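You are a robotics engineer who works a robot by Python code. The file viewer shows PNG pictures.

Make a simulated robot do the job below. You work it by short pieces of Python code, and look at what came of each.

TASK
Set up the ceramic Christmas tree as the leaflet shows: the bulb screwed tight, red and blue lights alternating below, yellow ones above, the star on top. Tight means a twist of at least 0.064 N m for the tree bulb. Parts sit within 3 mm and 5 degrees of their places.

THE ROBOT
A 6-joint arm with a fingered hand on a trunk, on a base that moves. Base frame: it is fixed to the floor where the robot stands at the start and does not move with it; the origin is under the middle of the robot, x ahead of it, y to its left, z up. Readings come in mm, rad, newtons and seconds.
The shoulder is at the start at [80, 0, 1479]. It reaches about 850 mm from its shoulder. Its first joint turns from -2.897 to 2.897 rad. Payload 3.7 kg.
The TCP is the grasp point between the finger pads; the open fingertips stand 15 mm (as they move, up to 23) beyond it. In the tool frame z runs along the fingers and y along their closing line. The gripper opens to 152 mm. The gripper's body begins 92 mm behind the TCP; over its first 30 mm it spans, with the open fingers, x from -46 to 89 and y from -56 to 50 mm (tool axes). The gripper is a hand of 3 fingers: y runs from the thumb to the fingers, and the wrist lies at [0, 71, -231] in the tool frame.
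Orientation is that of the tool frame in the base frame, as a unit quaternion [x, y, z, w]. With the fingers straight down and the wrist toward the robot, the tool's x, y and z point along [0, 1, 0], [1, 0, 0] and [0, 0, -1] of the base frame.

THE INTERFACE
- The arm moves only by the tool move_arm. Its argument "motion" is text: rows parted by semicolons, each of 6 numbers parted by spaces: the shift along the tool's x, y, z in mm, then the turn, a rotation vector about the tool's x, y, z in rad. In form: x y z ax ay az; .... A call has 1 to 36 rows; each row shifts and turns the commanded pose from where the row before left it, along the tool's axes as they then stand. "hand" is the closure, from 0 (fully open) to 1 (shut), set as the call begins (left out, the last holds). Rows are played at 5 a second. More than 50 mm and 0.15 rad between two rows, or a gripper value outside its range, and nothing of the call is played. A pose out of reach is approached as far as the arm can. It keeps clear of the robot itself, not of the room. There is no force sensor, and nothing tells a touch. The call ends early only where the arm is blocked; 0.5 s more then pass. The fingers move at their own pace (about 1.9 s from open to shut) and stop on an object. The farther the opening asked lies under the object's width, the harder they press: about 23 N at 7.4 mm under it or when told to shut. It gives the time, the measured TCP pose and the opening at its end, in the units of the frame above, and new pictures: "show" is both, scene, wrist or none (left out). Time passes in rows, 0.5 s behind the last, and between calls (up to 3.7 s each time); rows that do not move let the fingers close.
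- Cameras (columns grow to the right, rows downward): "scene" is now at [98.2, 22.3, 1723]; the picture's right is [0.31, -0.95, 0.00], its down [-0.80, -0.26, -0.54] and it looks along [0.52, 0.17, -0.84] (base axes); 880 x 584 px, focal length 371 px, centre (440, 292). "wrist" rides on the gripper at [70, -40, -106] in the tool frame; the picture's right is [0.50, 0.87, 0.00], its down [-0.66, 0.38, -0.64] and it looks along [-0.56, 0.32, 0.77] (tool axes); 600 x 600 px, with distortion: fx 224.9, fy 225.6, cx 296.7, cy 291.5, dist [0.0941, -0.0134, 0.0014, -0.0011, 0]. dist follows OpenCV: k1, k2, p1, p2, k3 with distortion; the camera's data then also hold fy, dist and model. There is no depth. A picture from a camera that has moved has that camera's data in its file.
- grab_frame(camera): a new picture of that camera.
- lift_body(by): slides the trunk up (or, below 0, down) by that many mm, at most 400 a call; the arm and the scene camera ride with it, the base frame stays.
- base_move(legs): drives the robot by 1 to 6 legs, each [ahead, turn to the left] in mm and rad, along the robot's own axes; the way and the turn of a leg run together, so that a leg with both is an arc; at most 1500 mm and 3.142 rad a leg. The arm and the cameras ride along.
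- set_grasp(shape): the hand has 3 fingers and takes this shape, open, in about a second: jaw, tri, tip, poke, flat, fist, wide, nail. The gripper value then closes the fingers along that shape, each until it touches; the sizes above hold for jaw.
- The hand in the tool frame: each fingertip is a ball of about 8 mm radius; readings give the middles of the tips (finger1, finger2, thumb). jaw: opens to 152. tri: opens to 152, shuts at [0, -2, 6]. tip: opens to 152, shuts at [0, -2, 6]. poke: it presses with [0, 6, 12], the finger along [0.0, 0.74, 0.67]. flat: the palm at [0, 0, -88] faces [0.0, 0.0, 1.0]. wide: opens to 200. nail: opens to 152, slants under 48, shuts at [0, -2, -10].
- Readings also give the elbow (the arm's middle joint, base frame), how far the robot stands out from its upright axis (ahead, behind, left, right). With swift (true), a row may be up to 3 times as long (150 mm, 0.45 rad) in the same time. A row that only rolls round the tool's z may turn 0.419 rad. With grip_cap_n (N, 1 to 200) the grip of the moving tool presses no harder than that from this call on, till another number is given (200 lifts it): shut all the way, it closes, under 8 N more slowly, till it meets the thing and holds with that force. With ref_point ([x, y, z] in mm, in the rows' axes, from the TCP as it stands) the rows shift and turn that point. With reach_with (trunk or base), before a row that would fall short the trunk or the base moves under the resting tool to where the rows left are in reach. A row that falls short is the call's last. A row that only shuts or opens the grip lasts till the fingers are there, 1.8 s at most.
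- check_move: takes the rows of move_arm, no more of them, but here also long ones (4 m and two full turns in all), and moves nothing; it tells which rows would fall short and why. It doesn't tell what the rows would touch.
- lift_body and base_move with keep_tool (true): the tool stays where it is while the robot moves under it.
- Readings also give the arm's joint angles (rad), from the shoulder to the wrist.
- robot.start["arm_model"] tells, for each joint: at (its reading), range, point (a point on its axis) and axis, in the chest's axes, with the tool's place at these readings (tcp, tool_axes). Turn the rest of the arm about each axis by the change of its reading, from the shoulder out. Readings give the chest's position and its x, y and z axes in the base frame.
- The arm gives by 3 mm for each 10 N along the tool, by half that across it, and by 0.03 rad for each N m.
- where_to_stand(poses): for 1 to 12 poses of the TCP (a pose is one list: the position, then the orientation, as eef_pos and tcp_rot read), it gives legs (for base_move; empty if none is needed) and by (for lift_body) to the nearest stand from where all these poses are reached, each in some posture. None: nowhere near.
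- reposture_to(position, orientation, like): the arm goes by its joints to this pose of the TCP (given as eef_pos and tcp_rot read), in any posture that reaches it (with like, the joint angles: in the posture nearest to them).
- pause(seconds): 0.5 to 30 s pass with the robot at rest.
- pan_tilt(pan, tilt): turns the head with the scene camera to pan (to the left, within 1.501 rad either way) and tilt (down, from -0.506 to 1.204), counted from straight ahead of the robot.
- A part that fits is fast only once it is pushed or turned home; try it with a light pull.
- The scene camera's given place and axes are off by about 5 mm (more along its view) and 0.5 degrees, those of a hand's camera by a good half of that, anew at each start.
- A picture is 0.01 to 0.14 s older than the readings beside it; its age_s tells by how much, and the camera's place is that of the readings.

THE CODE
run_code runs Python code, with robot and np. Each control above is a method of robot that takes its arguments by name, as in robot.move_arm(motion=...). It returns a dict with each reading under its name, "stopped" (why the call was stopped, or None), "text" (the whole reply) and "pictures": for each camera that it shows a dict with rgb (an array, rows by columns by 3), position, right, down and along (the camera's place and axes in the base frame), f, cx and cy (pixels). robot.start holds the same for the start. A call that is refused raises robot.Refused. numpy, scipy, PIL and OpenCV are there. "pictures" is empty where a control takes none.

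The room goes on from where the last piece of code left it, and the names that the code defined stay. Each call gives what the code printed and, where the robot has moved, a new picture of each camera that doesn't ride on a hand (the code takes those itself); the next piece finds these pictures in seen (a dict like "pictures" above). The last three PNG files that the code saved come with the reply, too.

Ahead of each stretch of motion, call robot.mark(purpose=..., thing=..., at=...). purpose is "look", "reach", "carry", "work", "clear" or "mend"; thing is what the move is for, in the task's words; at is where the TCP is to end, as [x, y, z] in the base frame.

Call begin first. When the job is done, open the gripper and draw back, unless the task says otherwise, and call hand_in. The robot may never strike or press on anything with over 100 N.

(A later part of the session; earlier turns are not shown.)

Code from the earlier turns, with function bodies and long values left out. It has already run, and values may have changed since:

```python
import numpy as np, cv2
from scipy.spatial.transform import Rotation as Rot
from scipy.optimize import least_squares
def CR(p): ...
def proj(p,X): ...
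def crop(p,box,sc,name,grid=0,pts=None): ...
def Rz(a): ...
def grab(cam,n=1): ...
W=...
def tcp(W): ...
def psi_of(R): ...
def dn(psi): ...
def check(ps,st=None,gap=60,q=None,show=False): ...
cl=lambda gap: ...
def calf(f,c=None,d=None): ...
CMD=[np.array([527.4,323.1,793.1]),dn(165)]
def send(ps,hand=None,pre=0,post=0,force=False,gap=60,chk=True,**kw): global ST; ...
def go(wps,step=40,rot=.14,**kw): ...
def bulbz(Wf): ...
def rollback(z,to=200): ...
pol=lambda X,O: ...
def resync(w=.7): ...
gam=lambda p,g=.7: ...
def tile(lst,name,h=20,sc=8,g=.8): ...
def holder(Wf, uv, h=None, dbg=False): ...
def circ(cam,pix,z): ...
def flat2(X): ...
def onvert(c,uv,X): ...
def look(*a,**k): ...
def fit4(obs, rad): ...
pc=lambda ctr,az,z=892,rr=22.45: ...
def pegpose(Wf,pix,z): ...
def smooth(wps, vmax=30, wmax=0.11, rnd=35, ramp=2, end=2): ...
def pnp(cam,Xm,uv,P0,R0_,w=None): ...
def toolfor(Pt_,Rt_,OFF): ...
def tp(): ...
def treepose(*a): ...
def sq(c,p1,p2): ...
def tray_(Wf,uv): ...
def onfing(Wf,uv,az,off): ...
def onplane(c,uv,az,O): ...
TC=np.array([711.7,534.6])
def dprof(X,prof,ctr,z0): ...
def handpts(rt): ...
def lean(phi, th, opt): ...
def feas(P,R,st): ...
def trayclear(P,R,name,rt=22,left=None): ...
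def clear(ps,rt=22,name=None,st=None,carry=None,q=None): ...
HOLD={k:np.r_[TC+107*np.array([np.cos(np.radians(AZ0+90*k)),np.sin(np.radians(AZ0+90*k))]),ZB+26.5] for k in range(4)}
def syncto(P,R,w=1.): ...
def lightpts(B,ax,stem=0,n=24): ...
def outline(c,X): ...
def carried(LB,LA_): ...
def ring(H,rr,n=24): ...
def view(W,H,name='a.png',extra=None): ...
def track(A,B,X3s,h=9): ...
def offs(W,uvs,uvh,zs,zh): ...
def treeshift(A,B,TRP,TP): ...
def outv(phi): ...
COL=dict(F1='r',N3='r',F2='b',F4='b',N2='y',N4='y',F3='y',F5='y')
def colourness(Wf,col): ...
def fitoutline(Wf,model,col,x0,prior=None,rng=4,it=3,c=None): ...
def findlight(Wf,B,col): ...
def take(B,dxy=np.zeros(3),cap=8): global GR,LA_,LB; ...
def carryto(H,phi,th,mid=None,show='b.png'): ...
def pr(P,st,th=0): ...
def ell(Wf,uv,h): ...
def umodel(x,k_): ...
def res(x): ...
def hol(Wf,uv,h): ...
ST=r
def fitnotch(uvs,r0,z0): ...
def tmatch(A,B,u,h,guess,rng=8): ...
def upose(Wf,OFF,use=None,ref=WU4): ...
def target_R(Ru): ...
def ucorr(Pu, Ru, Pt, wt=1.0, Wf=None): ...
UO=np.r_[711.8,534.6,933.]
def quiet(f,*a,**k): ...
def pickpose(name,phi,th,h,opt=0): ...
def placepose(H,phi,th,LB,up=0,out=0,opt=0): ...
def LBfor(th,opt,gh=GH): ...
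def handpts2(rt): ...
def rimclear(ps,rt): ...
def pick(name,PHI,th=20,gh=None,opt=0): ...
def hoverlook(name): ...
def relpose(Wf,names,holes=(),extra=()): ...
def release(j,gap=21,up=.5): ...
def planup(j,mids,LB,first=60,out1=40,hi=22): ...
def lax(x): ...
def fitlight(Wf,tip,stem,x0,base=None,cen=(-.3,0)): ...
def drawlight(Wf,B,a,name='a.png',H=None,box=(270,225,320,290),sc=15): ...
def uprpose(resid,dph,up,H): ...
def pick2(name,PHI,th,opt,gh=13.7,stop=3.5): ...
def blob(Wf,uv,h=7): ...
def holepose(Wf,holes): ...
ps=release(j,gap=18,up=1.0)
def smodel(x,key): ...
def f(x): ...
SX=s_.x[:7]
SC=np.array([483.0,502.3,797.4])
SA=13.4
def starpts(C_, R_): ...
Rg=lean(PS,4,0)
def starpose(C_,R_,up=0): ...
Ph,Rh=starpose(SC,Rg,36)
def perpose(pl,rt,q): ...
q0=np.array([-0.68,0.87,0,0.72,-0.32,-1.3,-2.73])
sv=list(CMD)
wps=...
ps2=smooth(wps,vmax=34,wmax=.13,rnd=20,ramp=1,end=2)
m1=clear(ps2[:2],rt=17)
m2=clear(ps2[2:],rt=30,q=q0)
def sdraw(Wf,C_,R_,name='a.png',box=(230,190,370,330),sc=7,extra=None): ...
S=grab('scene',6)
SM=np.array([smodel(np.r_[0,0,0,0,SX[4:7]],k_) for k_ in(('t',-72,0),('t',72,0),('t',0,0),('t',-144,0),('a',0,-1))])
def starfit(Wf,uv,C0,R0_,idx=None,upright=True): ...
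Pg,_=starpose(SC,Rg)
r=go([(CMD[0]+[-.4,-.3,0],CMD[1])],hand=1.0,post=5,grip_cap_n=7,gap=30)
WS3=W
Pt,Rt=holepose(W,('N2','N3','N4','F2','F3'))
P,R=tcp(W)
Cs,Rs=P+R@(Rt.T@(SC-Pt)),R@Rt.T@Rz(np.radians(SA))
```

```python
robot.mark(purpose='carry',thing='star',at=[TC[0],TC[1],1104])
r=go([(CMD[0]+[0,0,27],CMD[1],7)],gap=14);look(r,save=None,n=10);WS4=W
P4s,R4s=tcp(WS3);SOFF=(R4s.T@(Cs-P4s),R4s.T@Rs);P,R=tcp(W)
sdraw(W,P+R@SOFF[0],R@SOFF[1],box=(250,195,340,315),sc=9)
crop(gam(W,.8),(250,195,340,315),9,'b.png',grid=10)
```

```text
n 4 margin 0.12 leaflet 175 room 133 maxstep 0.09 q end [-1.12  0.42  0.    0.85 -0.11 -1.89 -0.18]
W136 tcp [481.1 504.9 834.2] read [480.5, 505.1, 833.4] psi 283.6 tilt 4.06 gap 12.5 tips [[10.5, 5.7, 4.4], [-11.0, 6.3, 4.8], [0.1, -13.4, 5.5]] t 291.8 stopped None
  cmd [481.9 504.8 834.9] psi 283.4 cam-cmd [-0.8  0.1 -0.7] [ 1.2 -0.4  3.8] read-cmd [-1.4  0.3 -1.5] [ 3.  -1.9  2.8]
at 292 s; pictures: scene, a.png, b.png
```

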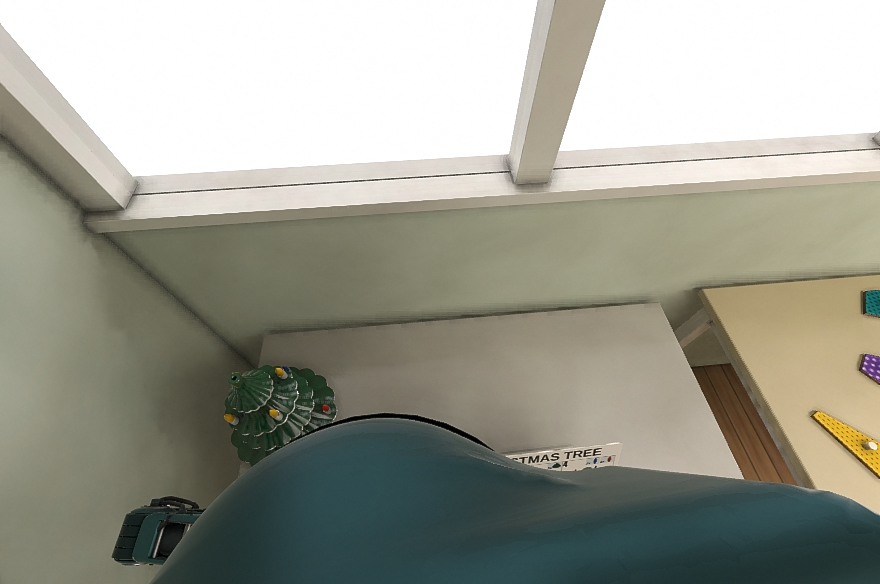

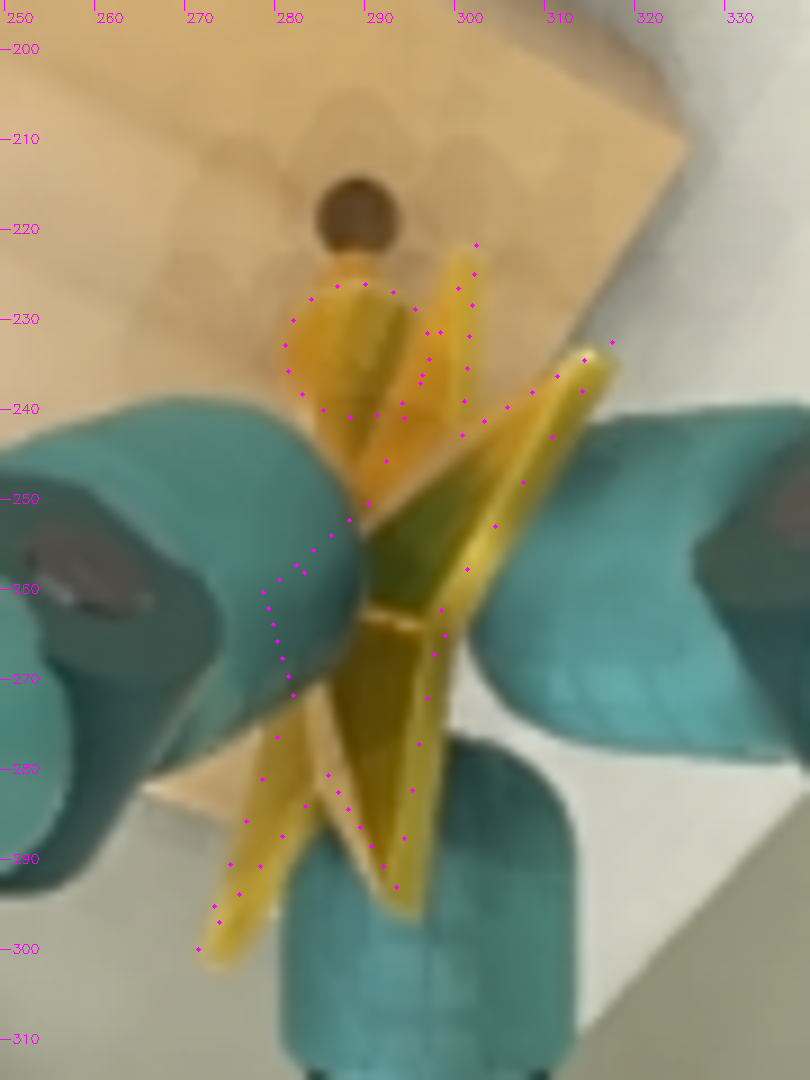

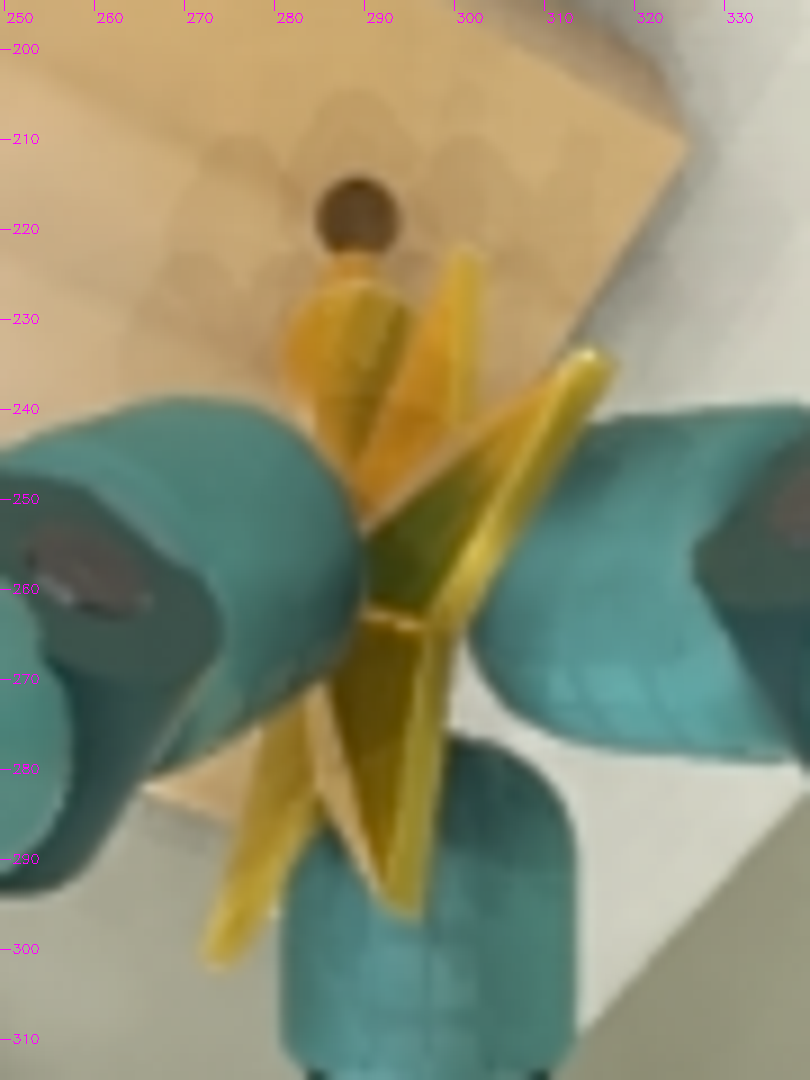

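```python
SM=np.vstack([SM[:5],[0,0,-35.3+1.]]);SST=13.
Cs,Rs=starfit(W,[(315.5,234),(274,301.3),(294,295.8),(301.5,222.7),(289,233.7)],P+R@SOFF[0],R@SOFF[1],idx=[0,1,2,3,5],upright=False)
SOFF=(R.T@(Cs-P),R.T@Rs);print(SOFF[0],'axis',np.degrees(Rs[:2,2]),'az',np.degrees(np.arctan2(Rs[1,0],Rs[0,0])))
print('stem end px',proj(calf(W),Cs+Rs@[0,0,-35.3-SST]))
TOP=np.r_[UO[:2],1059.5];RST=Rz(np.radians(102.5))
def starplace(up): return toolfor(TOP+[0,0,35.3+up],RST,SOFF)
Pe,Re=starplace(SST+9);print(Pe,psi_of(Re))
wps=[(np.array([494,503,858.]),lean(305,8,0)),(np.array([545,500,950.]),lean(350,4,0)),(np.array([610,510,1085.]),dn(17)),(np.array([680,527,1138.]),dn(16)),(Pe+[0,0,9],Re),(Pe,Re)]
ps2=smooth(wps,vmax=32,wmax=.12,rnd=14,ramp=1,end=2)
cr=starpts(SOFF[0],SOFF[1]);m=clear(ps2,rt=14,name='star',carry=cr);check(ps2,gap=14,show=True)
```

```text
star shift [0.6 0.7 0.1] [-1.3  1.   2.9] [ 0.1  0.3 -0.2  0.   0.  -0.2 -0.2 -0.8  0.2  0.6]
[-0.945 -3.561 10.287] axis [1.068 1.41 ] az 16.386698953260392
stem end px [288.441 224.878]
[ 709.423  532.971 1127.34 ] 9.833858407371434
{'tree': 77.6, 'tray': 99.0, 'placed': 63.6, 'upper': 6.3}
[484. 505. 838.] 287 [-1.12  0.4   0.    0.91 -0.14 -1.91 -0.24] 0.1 [ 483.  312. 1177.] 170
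[487. 504. 845.] 293 [-1.12  0.35  0.    1.01 -0.2  -1.93 -0.37] 0.08 [ 483.  299. 1170.] 160
[491. 503. 852.] 300 [-1.12  0.32  0.    1.1  -0.26 -1.93 -0.49] 0.08 [ 484.  287. 1165.] 152
[496. 503. 861.] 306 [-1.11  0.29  0.    1.18 -0.32 -1.93 -0.62] 0.07 [ 485.  278. 1161.] 146
[503. 502. 874.] 313 [-1.11  0.27  0.    1.26 -0.39 -1.95 -0.77] 0.06 [ 486.  272. 1158.] 142
[510. 502. 887.] 319 [-1.1   0.25  0.    1.33 -0.45 -1.96 -0.91] 0.05 [ 487.  267. 1156.] 139
[518. 502. 901.] 326 [-1.1   0.24  0.    1.4  -0.51 -1.96 -1.06] 0.05 [ 488.  262. 1155.] 136
[525. 501. 914.] 332 [-1.09  0.22  0.    1.47 -0.56 -1.95 -1.21] 0.06 [ 489.  258. 1153.] 134
[533. 501. 928.] 339 [-1.08  0.21  0.    1.54 -0.61 -1.93 -1.35] 0.08 [ 490.  254. 1152.] 132
[540. 500. 941.] 346 [-1.07  0.2   0.    1.6  -0.64 -1.91 -1.5 ] 0.1 [ 491.  250. 1151.] 130
[550. 501. 959.] 352 [-1.05  0.19  0.    1.68 -0.67 -1.89 -1.65] 0.12 [ 492.  248. 1150.] 128
[563. 503. 987.] 357 [-1.03  0.2   0.    1.77 -0.69 -1.89 -1.81] 0.11 [ 495.  250. 1151.] 127
[ 576.  505. 1014.] 3 [-1.    0.22  0.    1.86 -0.7  -1.89 -1.97] 0.11 [ 498.  255. 1152.] 127
[ 589.  507. 1042.] 8 [-0.97  0.24  0.    1.94 -0.69 -1.89 -2.13] 0.11 [ 502.  262. 1155.] 128
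[ 603.  509. 1070.] 14 [-0.93  0.27  0.    2.01 -0.68 -1.9  -2.29] 0.11 [ 507.  271. 1158.] 130
[ 621.  513. 1093.] 17 [-0.89  0.31  0.    2.04 -0.65 -1.91 -2.41] 0.1 [ 516.  285. 1164.] 134
[ 645.  518. 1111.] 17 [-0.82  0.37  0.    2.02 -0.63 -1.92 -2.47] 0.09 [ 529.  301. 1173.] 142
[ 669.  524. 1130.] 16 [-0.76  0.44  0.    2.   -0.61 -1.93 -2.52] 0.07 [ 543.  317. 1184.] 152
[ 693.  530. 1137.] 13 [-0.69  0.5   0.    1.93 -0.57 -1.95 -2.51] 0.06 [ 562.  329. 1195.] 162
[ 707.  532. 1134.] 10 [-0.64  0.53  0.    1.87 -0.53 -1.95 -2.47] 0.06 [ 574.  333. 1201.] 167
[ 709.  533. 1127.] 10 [-0.63  0.52  0.    1.85 -0.51 -1.93 -2.46] 0.07 [ 575.  330. 1200.] 165
n 21 margin 0.05 leaflet 127 room 137 maxstep 0.16 q end [-0.63  0.52  0.    1.85 -0.51 -1.93 -2.46]
at 292 s; pictures: none, as the robot has not moved
```

```python
r=send(ps2,gap=14);look(r,save='c.png',n=10);WS5=W;P,R=tcp(W)
sdraw(W,P+R@SOFF[0],R@SOFF[1],box=(250,195,340,315),sc=9,extra=ring(TOP,10.7))
crop(gam(W,.8),(265,198,315,248),18,'b.png',grid=5);print(ST['joint angles'])
```

```text
n 21 margin 0.05 leaflet 127 room 137 maxstep 0.16 q end [-0.63  0.52  0.    1.85 -0.51 -1.93 -2.46]
W137 tcp [ 710.4  532.1 1125.2] read [710.2, 531.6, 1126.0] psi 9.7 tilt 5.42 gap 13.1 tips [[10.5, 5.7, 4.4], [-12.1, 6.6, 5.2], [0.1, -13.4, 5.5]] t 296.6 stopped None
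  cmd [ 709.4  533.  1127.3] psi 9.8 cam-cmd [ 1.  -0.9 -2.1] [ 0.6  0.8 -3. ] read-cmd [ 0.8 -1.4 -1.3] [ 1.3 -0.1 -6.2]
[-0.632, 0.515, 0.0, 1.854, -0.513, -1.93, -2.452]
at 297 s; pictures: scene, c.png, a.png, b.png
```

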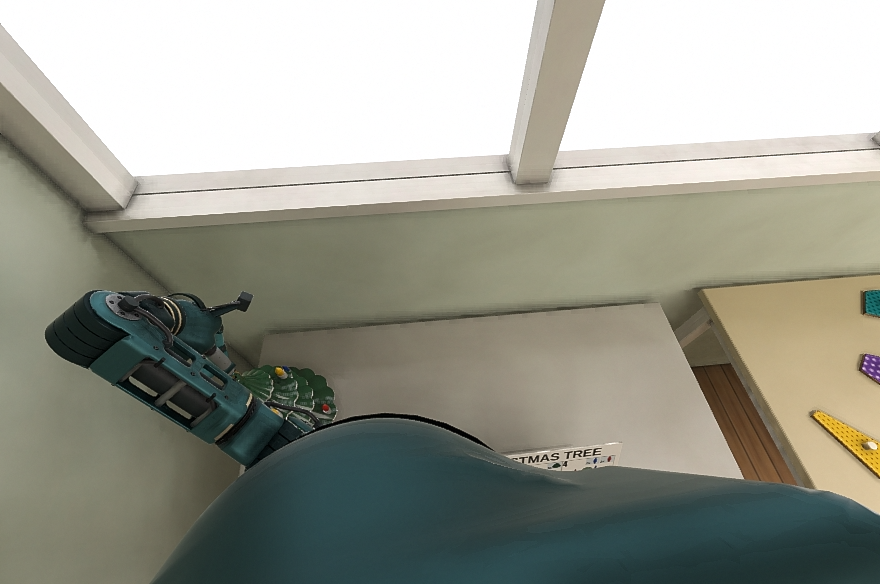

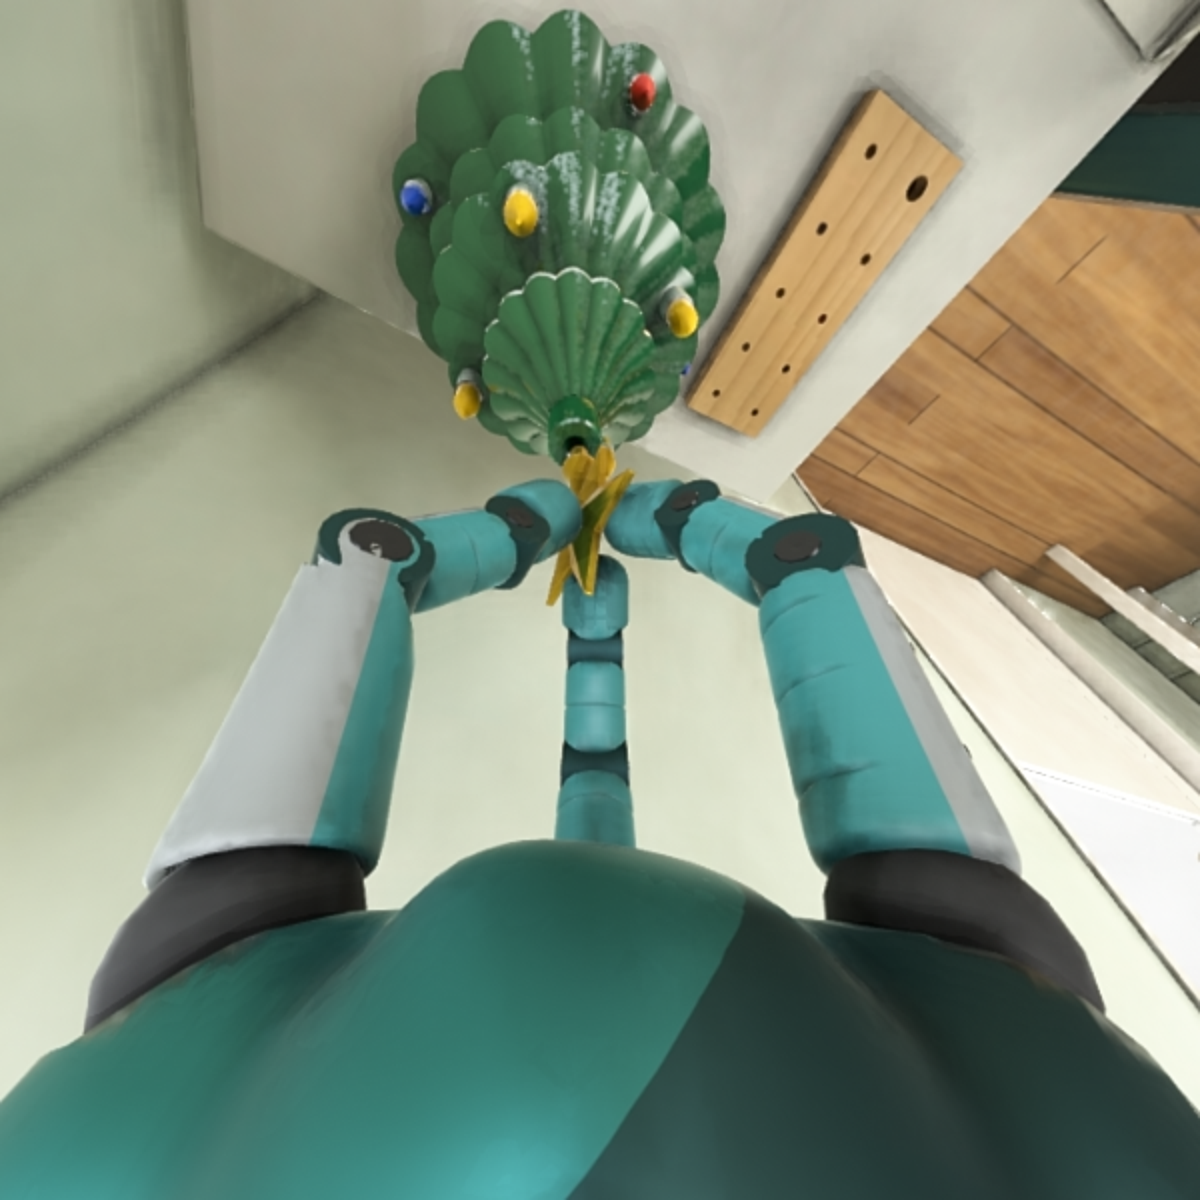

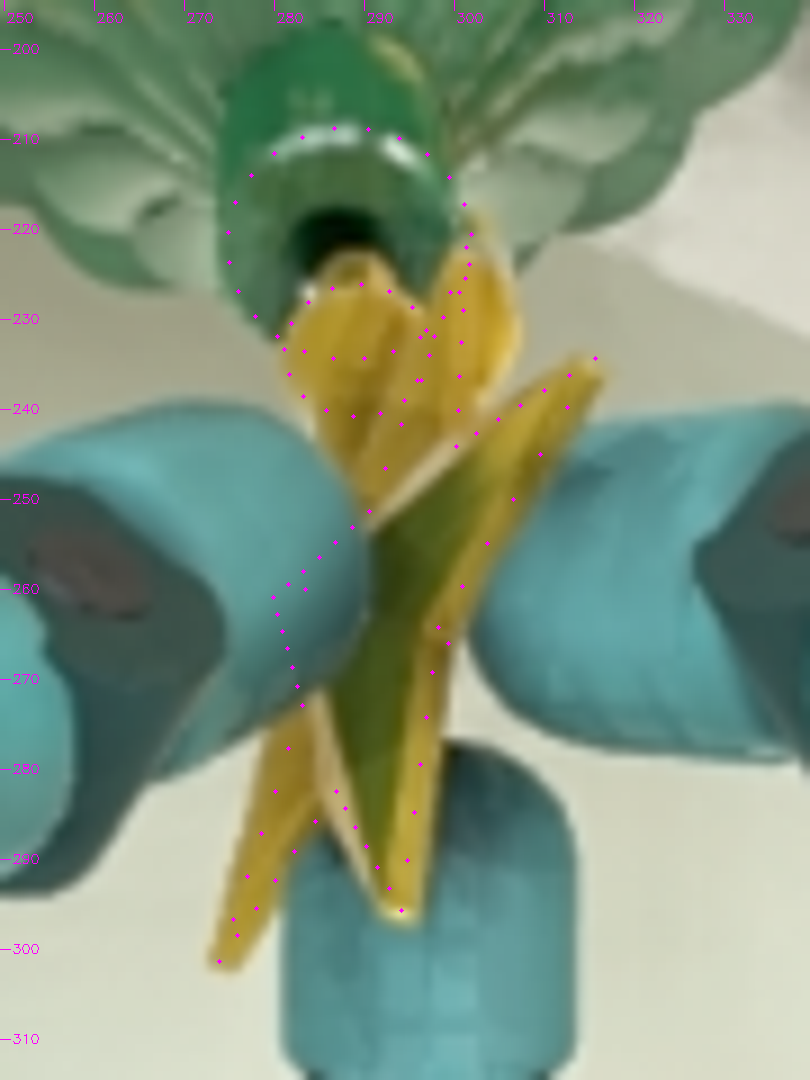

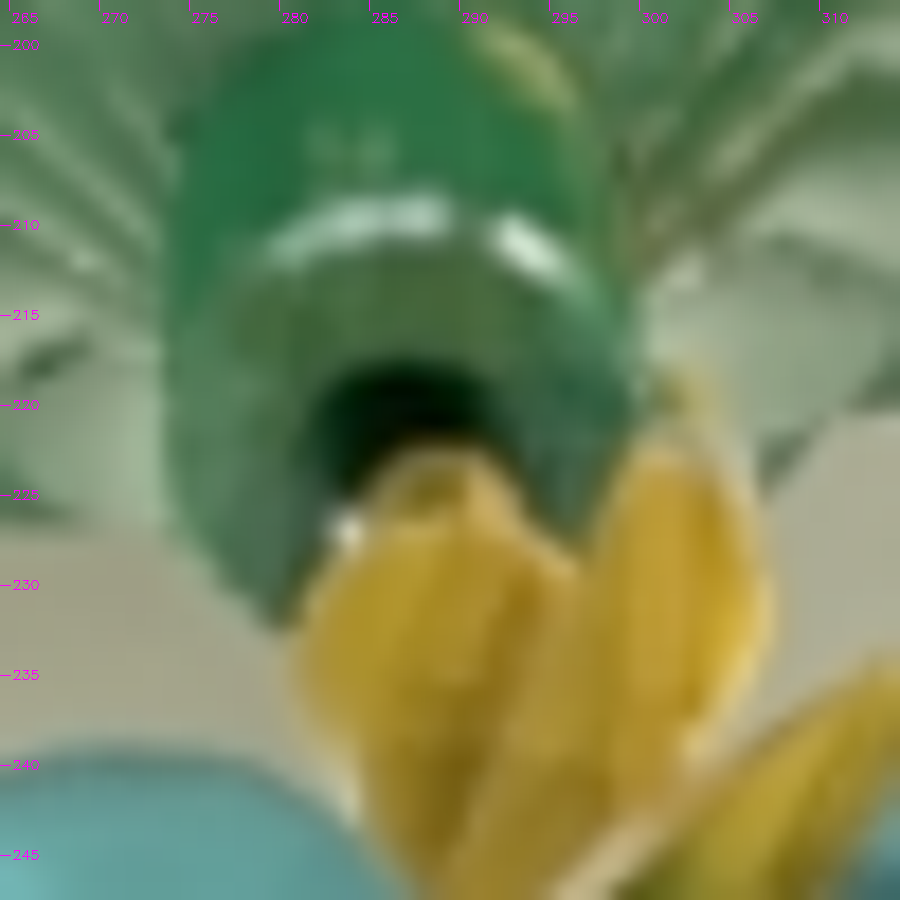

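```python
zs=(P+R@(SOFF[0]+SOFF[1]@[0,0,-35.3-SST]))[2]
d=offs(W,(289.0,226.4),(286.9,222.3),zs,TOP[2]);print(zs,d)
P0=CMD[0].copy();dz=TOP[2]+2-zs
r=go([(P0+d+[0,0,dz],CMD[1],3)],gap=14);look(r,save=None,n=10);P,R=tcp(W)
crop(gam(W,.8),(265,198,315,248),18,'b.png',grid=5,pts=proj(calf(W),ring(TOP,10.7)))
zs=(P+R@(SOFF[0]+SOFF[1]@[0,0,-35.3-SST]))[2];print(zs)
```

```text
1066.3788397354622 [0.99  0.979 0.   ]
n 2 margin 0.08 leaflet 163 room 165 maxstep 0.01 q end [-0.63  0.52  0.    1.84 -0.51 -1.92 -2.45]
W138 tcp [ 711.1  533.7 1120.1] read [710.9, 533.3, 1120.5] psi 9.7 tilt 5.37 gap 13.9 tips [[10.5, 5.7, 4.4], [-11.9, 6.4, 4.2], [0.1, -13.4, 5.5]] t 297.5 stopped None
  cmd [ 710.4  533.9 1122.5] psi 9.8 cam-cmd [ 0.7 -0.3 -2.3] [ 1.7 -0.1 -2.8] read-cmd [ 0.5 -0.6 -2. ] [ 1.3 -0.1 -6.2]
1061.303239845927
at 297 s; pictures: scene, b.png
```

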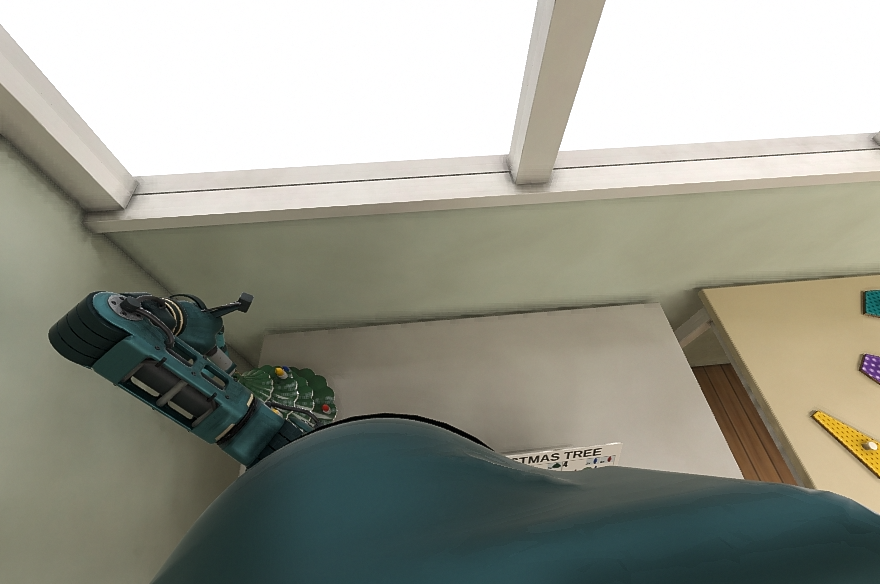

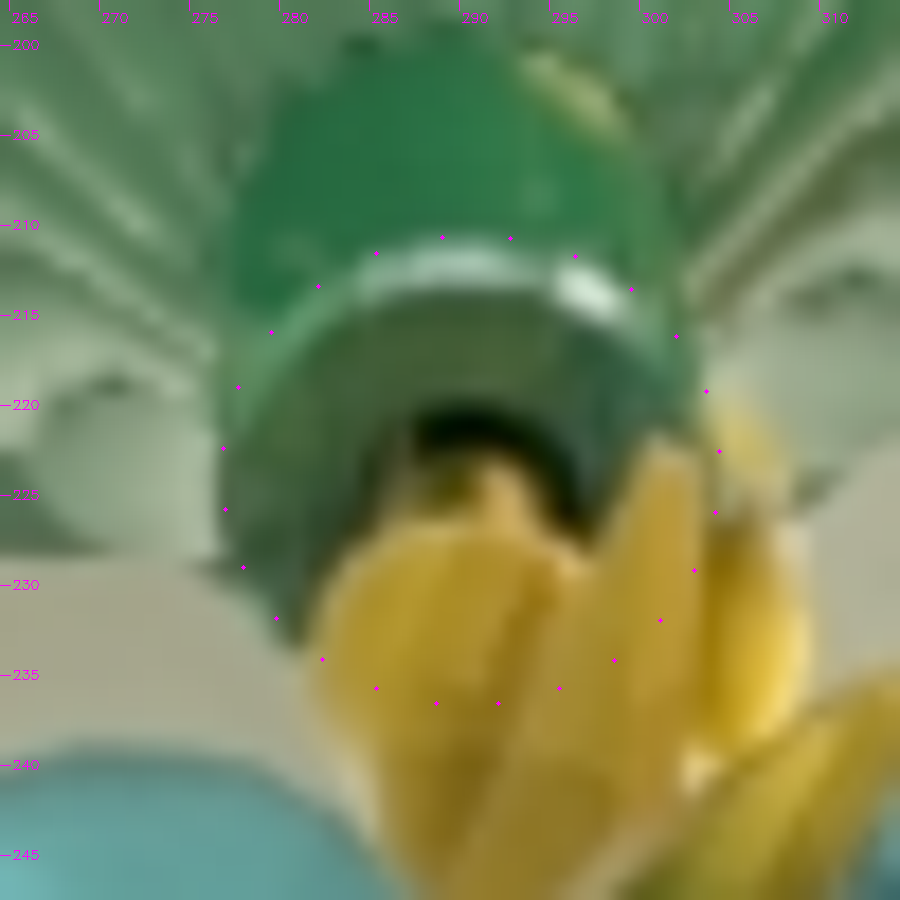

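```python
P0=CMD[0].copy()
r=go([(P0+[0,-.2,-11.5],CMD[1],3)],gap=14);look(r,save=None,n=10);P,R=tcp(W)
crop(gam(W,.8),(265,198,315,248),18,'b.png',grid=5,pts=proj(calf(W),ring(TOP,10.7)))
sdraw(W,P+R@SOFF[0],R@SOFF[1],box=(250,195,340,315),sc=8)
print((P+R@(SOFF[0]+SOFF[1]@[0,0,-35.3]))-TOP)
```

```text
n 4 margin 0.10 leaflet 158 room 165 maxstep 0.01 q end [-0.63  0.5   0.    1.82 -0.5  -1.89 -2.43]
W139 tcp [ 711.2  532.7 1107.6] read [709.9, 533.5, 1108.2] psi 9.7 tilt 5.43 gap 13.9 tips [[11.3, 5.8, 4.8], [-12.2, 7.1, 4.9], [0.1, -13.4, 5.5]] t 298.8 stopped None
  cmd [ 710.4  533.7 1111. ] psi 9.8 cam-cmd [ 0.8 -1.  -3.3] [ 0.2  1.1 -2.9] read-cmd [-0.5 -0.2 -2.8] [ 1.3 -0.1 -6.2]
[ 1.775 -0.223  2.282]
at 299 s; pictures: scene, b.png, a.png
```

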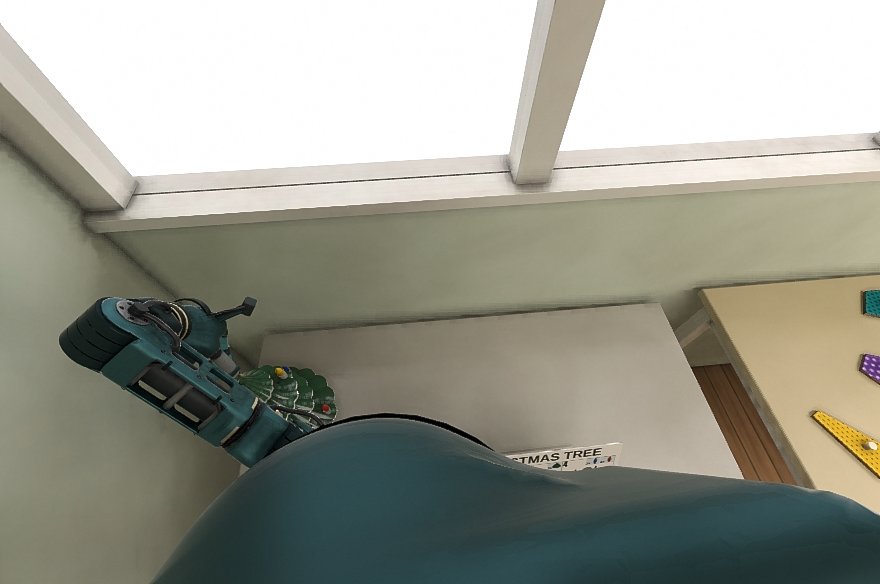

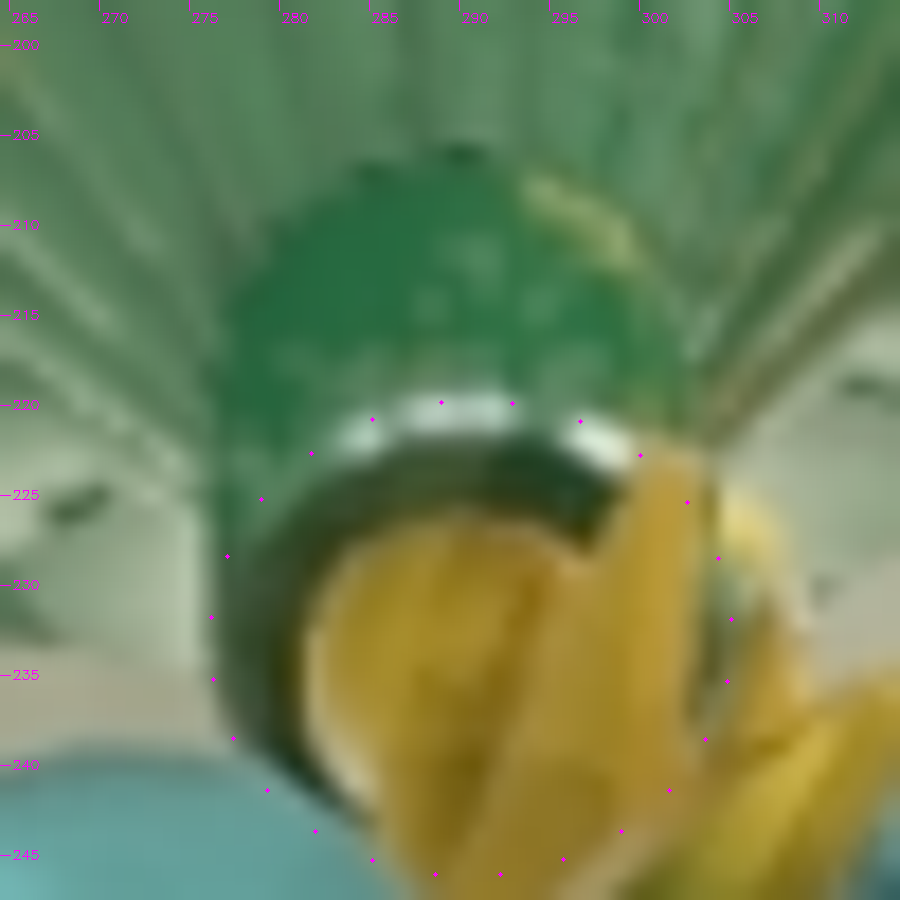

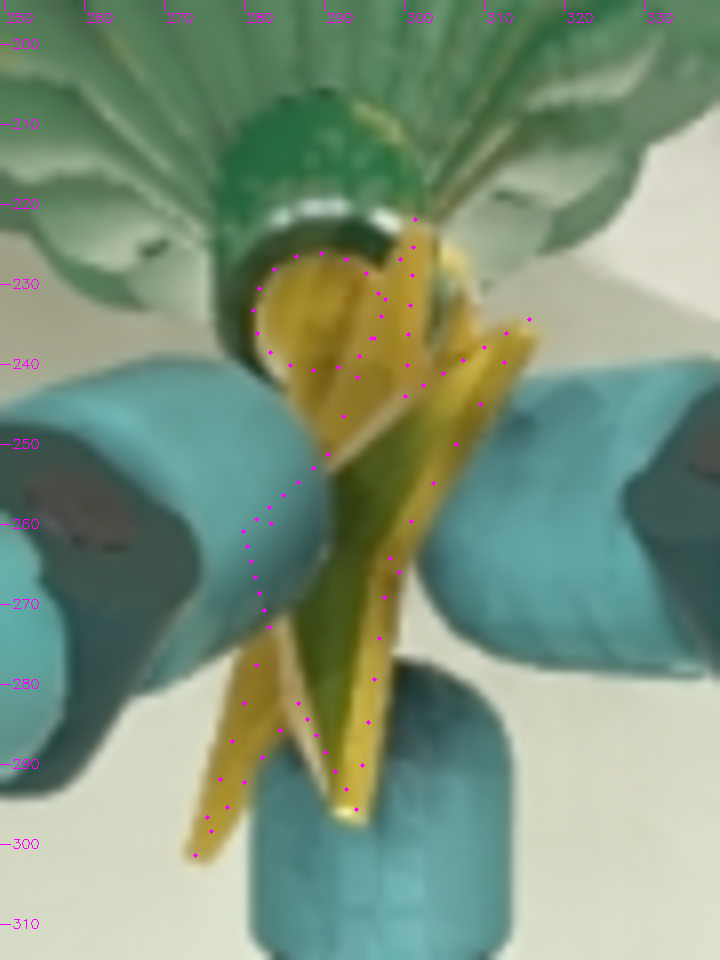

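```python
Cs,Rs=starfit(W,[(315.8,235.7),(274.3,301.6),(293.2,296.2),(301.6,222.7),(289.8,234.2)],P+R@SOFF[0],R@SOFF[1],idx=[0,1,2,3,5],upright=False)
az=np.degrees(np.arctan2(Rs[1,0],Rs[0,0]));print('star az',az,'axis',np.degrees(Rs[:2,2]))
a0=HOLD[0]+findlight(W,HOLD[0],COL['F4']);a3=HOLD[3]+findlight(W,HOLD[3],COL['N3'])
taz=np.degrees(np.arctan2(*(a0-a3)[1::-1]))+45;print('red-red line',taz)
da=np.clip(taz*.5+102.45*.5-az,-3,3);da=da if abs(da)>1 else 0;print(da)
robot.mark(purpose='work',thing='star',at=(np.array(ST['eef_pos'])+[0,0,-2]).tolist())
D=Rz(np.radians(da));ctr=Cs*[1,1,0];Pn=CMD[0]+(D@(P-ctr)+ctr-P)
r=go([(Pn+[0,0,-4.5],D@CMD[1],2.3)],gap=14);look(r,save=None,n=10);P,R=tcp(W)
crop(gam(W,.8),(265,198,315,248),18,'b.png',grid=5,pts=proj(calf(W),ring(TOP,10.7)))
sdraw(W,P+R@SOFF[0],R@SOFF[1],box=(250,195,340,315),sc=8)
print((P+R@(SOFF[0]+SOFF[1]@[0,0,-35.3]))-TOP)
```

```text
star shift [-0.5  0.4 -0.3] [-0.8  0.2  0.1] [-0.3 -0.1 -0.3 -0.2  0.4  0.2  0.2 -0.2  0.1  0.3]
star az 102.42419972383081 axis [0.252 0.777]
light off [ 0.27 -0.14] 0.27 25
light off [-1.7  -1.03] 0.36 26
red-red line 102.01056067131977
0
n 2 margin 0.13 leaflet 156 room 165 maxstep 0.01 q end [-0.63  0.49  0.    1.82 -0.5  -1.87 -2.42]
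W140 tcp [ 711.5  534.2 1107.5] read [711.4, 533.6, 1107.8] psi 9.6 tilt 5.36 gap 13.3 tips [[10.5, 5.9, 5.2], [-11.1, 7.1, 5.0], [0.1, -13.4, 5.5]] t 299.7 stopped None
  cmd [ 710.4  533.7 1106.5] psi 9.8 cam-cmd [1.1 0.5 1. ] [ 4.7 -0.7 -3.7] read-cmd [ 1.  -0.1  1.3] [ 4.1  0.2 -4.8]
[2.09  1.469 2.167]
at 300 s; pictures: scene, b.png, a.png
```

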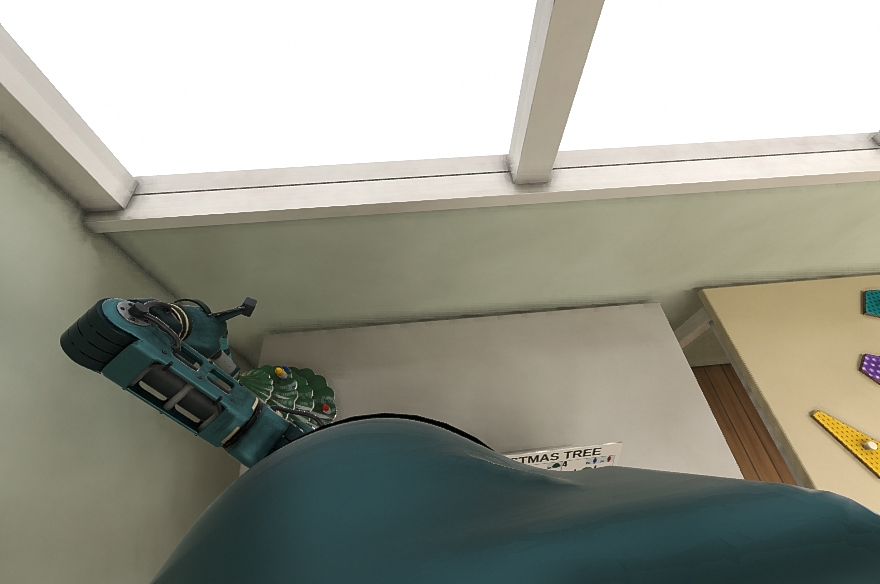

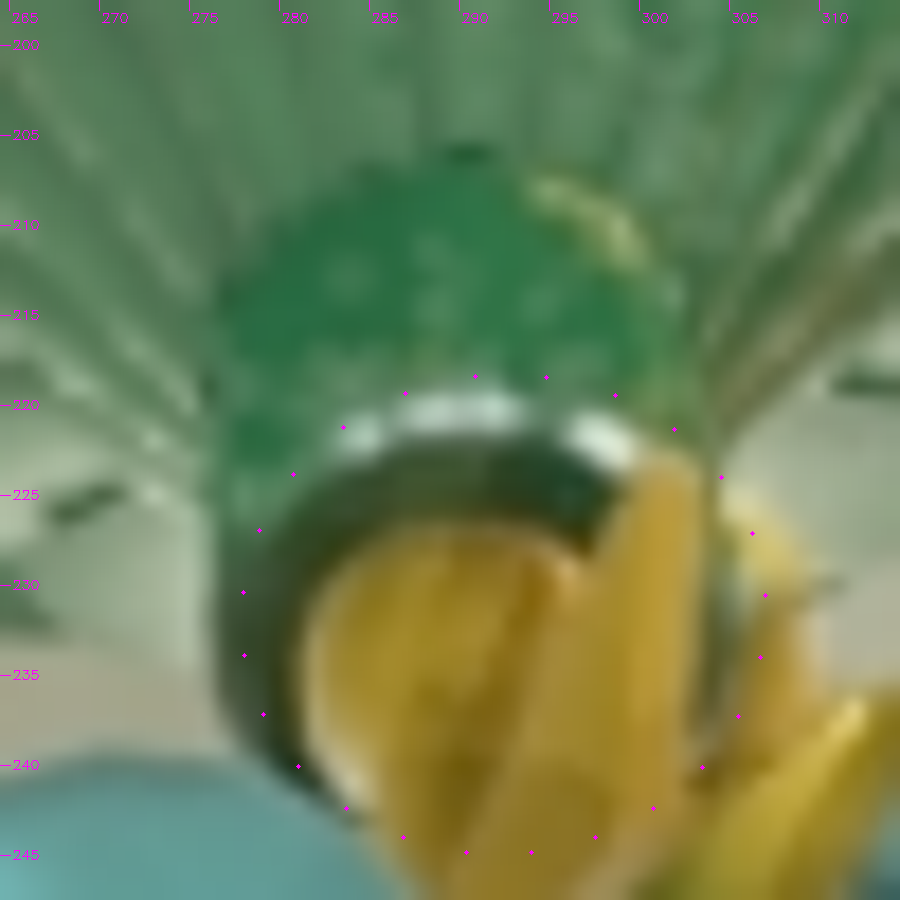

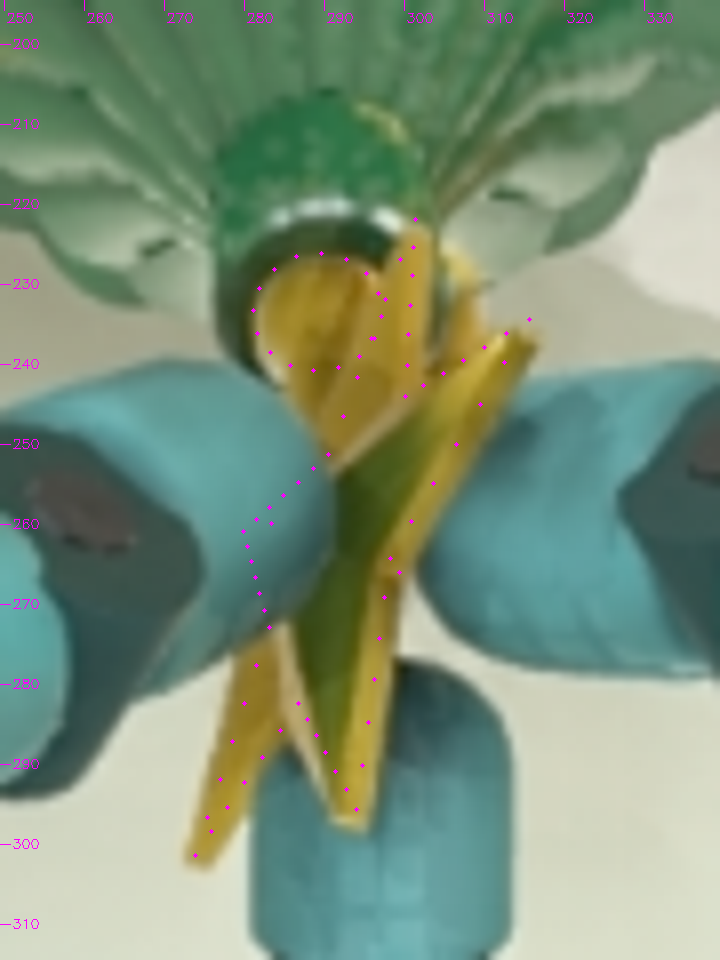

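```python
P0=CMD[0].copy()+[0,0,4.0]
robot.mark(purpose='clear',thing='star',at=(P0+[0,0,40]).tolist())
r=go([(P0,CMD[1])],hand=cl(48),post=3,grip_cap_n=8,gap=48);look(r,save=None,n=10);P,R=tcp(W);WS8=W
sdraw(W,P+R@SOFF[0],R@SOFF[1],box=(250,195,340,315),sc=8)
P0,R0=CMD[0].copy(),CMD[1].copy()
wps=[(P0+[0,0,22],R0),(P0+[0,0,44],dn(12)),(np.array([745,470,1156.]),dn(8)),(np.array([800,370,1135.]),dn(355))]
ps2=smooth(wps,vmax=24,wmax=.1,rnd=8,ramp=2,end=2)
STARP=starpts(TOP+[0,0,37],RST)[:,:3]
S_=handpts2(32);print('star',[round(float((np.linalg.norm((P_+S_[:,:3]@R_.T)[:,None]-STARP[None],axis=2).min(1)-S_[:,3]-4).min())) for P_,R_ in ps2])
clear(ps2,rt=32,name='star');check(ps2,gap=48,show=True)
```

```text
n 1 margin 0.12 leaflet 157 room 165 maxstep 0.01 q end [-0.63  0.5   0.    1.82 -0.5  -1.88 -2.43]
W141 tcp [ 711.9  534.5 1108.6] read [710.0, 533.3, 1108.6] psi 9.6 tilt 5.35 gap 48.4 tips [[26.9, 16.2, 6.4], [-27.3, 16.6, 6.2], [0.1, -31.4, 6.1]] t 301.0 stopped None
  cmd [ 710.4  533.7 1110.5] psi 9.8 cam-cmd [ 1.4  0.7 -1.9] [ 0.9 -0.4 -4.1] read-cmd [-0.4 -0.4 -1.9] [ 2.7  1.4 -3.4]
star [6, 17, 25, 15, 19, 34, 43, 56, 70, 88, 101, 107]
{'tree': 99.0, 'tray': 99.0, 'placed': 99.0, 'upper': 44.8}
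[ 710.  534. 1118.] 10 [-0.63  0.5   0.    1.84 -0.51 -1.91 -2.44] 0.1 [ 574.  327. 1197.] 161
[ 710.  534. 1134.] 10 [-0.64  0.53  0.    1.86 -0.53 -1.94 -2.47] 0.07 [ 576.  334. 1202.] 168
[ 712.  531. 1153.] 12 [-0.67  0.54  0.    1.92 -0.6  -1.95 -2.54] 0.06 [ 570.  339. 1204.] 173
[ 722.  513. 1155.] 11 [-0.63  0.51  0.    1.98 -0.6  -1.96 -2.58] 0.04 [ 575.  330. 1199.] 164
[ 733.  492. 1155.] 9 [-0.58  0.49  0.    2.03 -0.6  -1.98 -2.61] 0.03 [ 580.  319. 1194.] 154
[ 744.  471. 1156.] 8 [-0.53  0.47  0.    2.08 -0.59 -1.99 -2.64] 0.02 [ 585.  309. 1190.] 146
[ 755.  451. 1152.] 6 [-0.48  0.44  0.    2.11 -0.58 -1.99 -2.64] 0.01 [ 589.  298. 1185.] 136
[ 767.  431. 1148.] 3 [-0.43  0.41  0.    2.14 -0.58 -1.99 -2.65] 0.01 [ 592.  286. 1181.] 128
[ 778.  410. 1144.] 0 [-0.37  0.39  0.    2.16 -0.57 -1.99 -2.65] 0.02 [ 596.  275. 1177.] 121
[ 789.  390. 1139.] 358 [-0.31  0.37  0.    2.17 -0.56 -1.98 -2.66] 0.03 [ 598.  264. 1173.] 115
[ 796.  377. 1136.] 356 [-0.27  0.36  0.    2.18 -0.55 -1.97 -2.66] 0.03 [ 600.  257. 1171.] 112
[ 800.  370. 1135.] 355 [-0.25  0.35  0.    2.18 -0.55 -1.97 -2.66] 0.04 [ 601.  253. 1170.] 110
n 12 margin 0.01 leaflet 110 room 128 maxstep 0.08 q end [-0.25  0.35  0.    2.18 -0.55 -1.97 -2.66]
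at 301 s; pictures: scene, a.png
```

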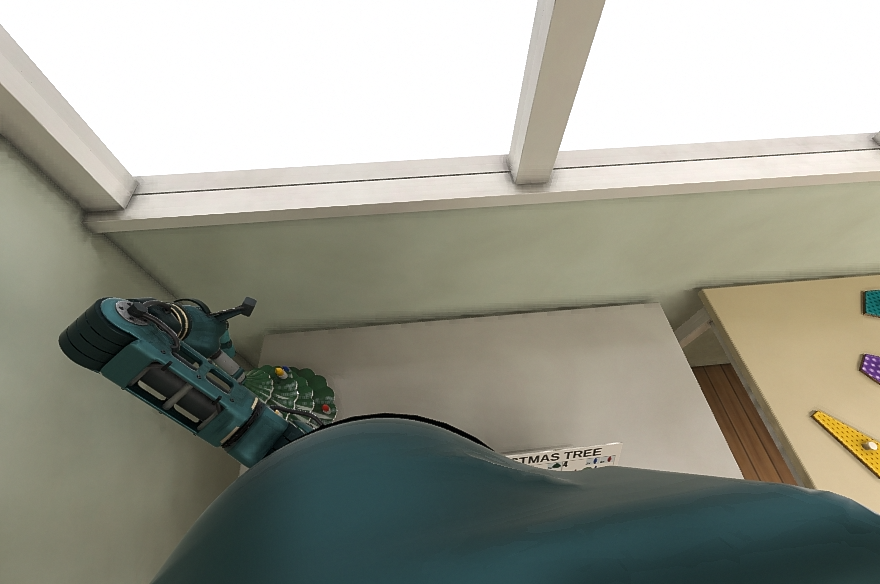

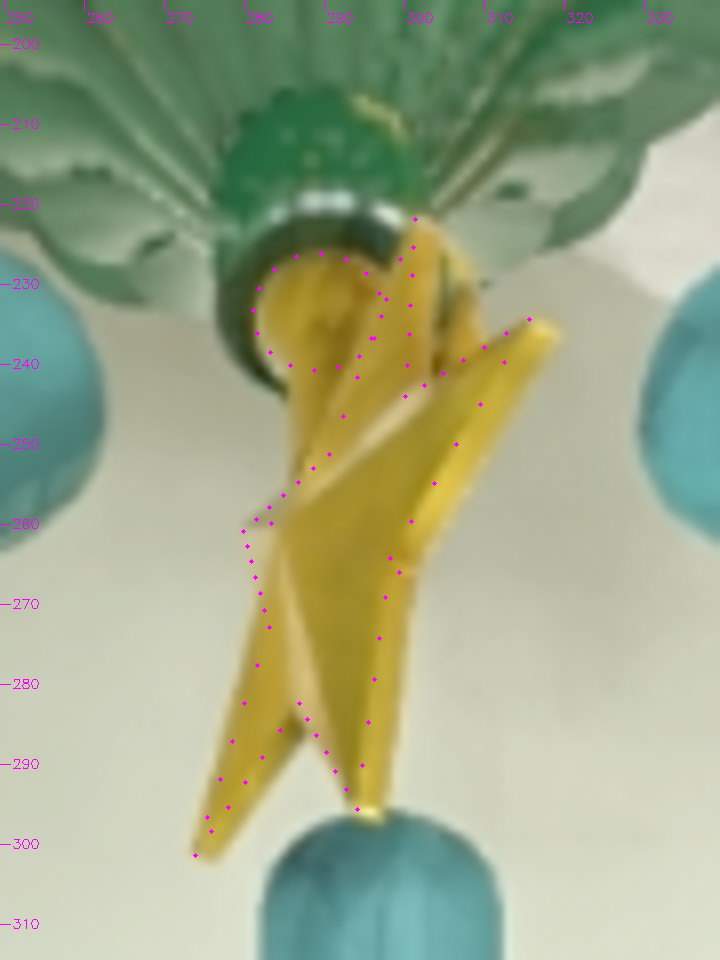

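```python
wps=[(P0+[0,0,22],R0),(P0+[0,0,44],dn(14)),(np.array([760,475,1154.]),dn(14)),(np.array([835,370,1110.]),dn(0))]
ps2=smooth(wps,vmax=24,wmax=.1,rnd=8,ramp=2,end=2)
def sclear(pl,rt): S_=handpts2(rt);return [round(float((np.linalg.norm((P_+S_[:,:3]@R_.T)[:,None]-STARP[None],axis=2).min(1)-S_[:,3]-4).min())) for P_,R_ in pl]
print(sclear(ps2,32),sclear(ps2[7:],84));clear(ps2[7:],rt=84,name='star');check(ps2,gap=48);check(ps2[7:],gap=152)
assert min(sclear(ps2[7:],84))>15 and min(sclear(ps2[:8],32))>4
robot.mark(purpose='clear',thing='star',at=ps2[-1][0].tolist())
send(ps2[:7],gap=48)
r=send(ps2[7:],hand=0.0,post=5,gap=152);look(r,save='b.png',n=10);WF=W
S=grab('scene',10);SF=S;crop(gam(S,.8),(195,335,355,480),6.3,'a.png',grid=10)
```

```text
[6, 17, 25, 14, 15, 31, 41, 51, 64, 81, 101, 113, 119] [19, 26, 41, 56, 69, 75]
{'tree': 99.0, 'tray': 99.0, 'placed': 99.0, 'upper': 69.6}
n 13 margin 0.07 leaflet 108 room 93 maxstep 0.08 q end [-0.17  0.35  0.    2.06 -0.43 -1.81 -2.69]
n 6 margin 0.10 leaflet 108 room 55 maxstep 0.28 q end [-0.17  0.35  0.    2.06 -0.43 -1.81 -2.69]
n 7 margin 0.07 leaflet 139 room 128 maxstep 0.08 q end [-0.45  0.45  0.    2.06 -0.48 -1.92 -2.7 ]
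n 6 margin 0.10 leaflet 108 room 55 maxstep 0.06 q end [-0.17  0.35  0.    2.06 -0.43 -1.81 -2.69]
W142 tcp [ 835.5  369.4 1107.4] read [834.6, 368.4, 1108.2] psi 359.8 tilt 0.32 gap 151.8 tips [[73.2, 41.7, 5.8], [-73.4, 41.5, 5.6], [0.1, -85.8, 6.9]] t 305.2 stopped None
  cmd [ 835.  370. 1110.] psi 0.0 cam-cmd [ 0.5 -0.6 -2.6] [ 3.8  4.  -2.6] read-cmd [-0.4 -1.6 -1.8] [ 5.7  2.8 -2.8]
at 305 s; pictures: scene, b.png, a.png
```

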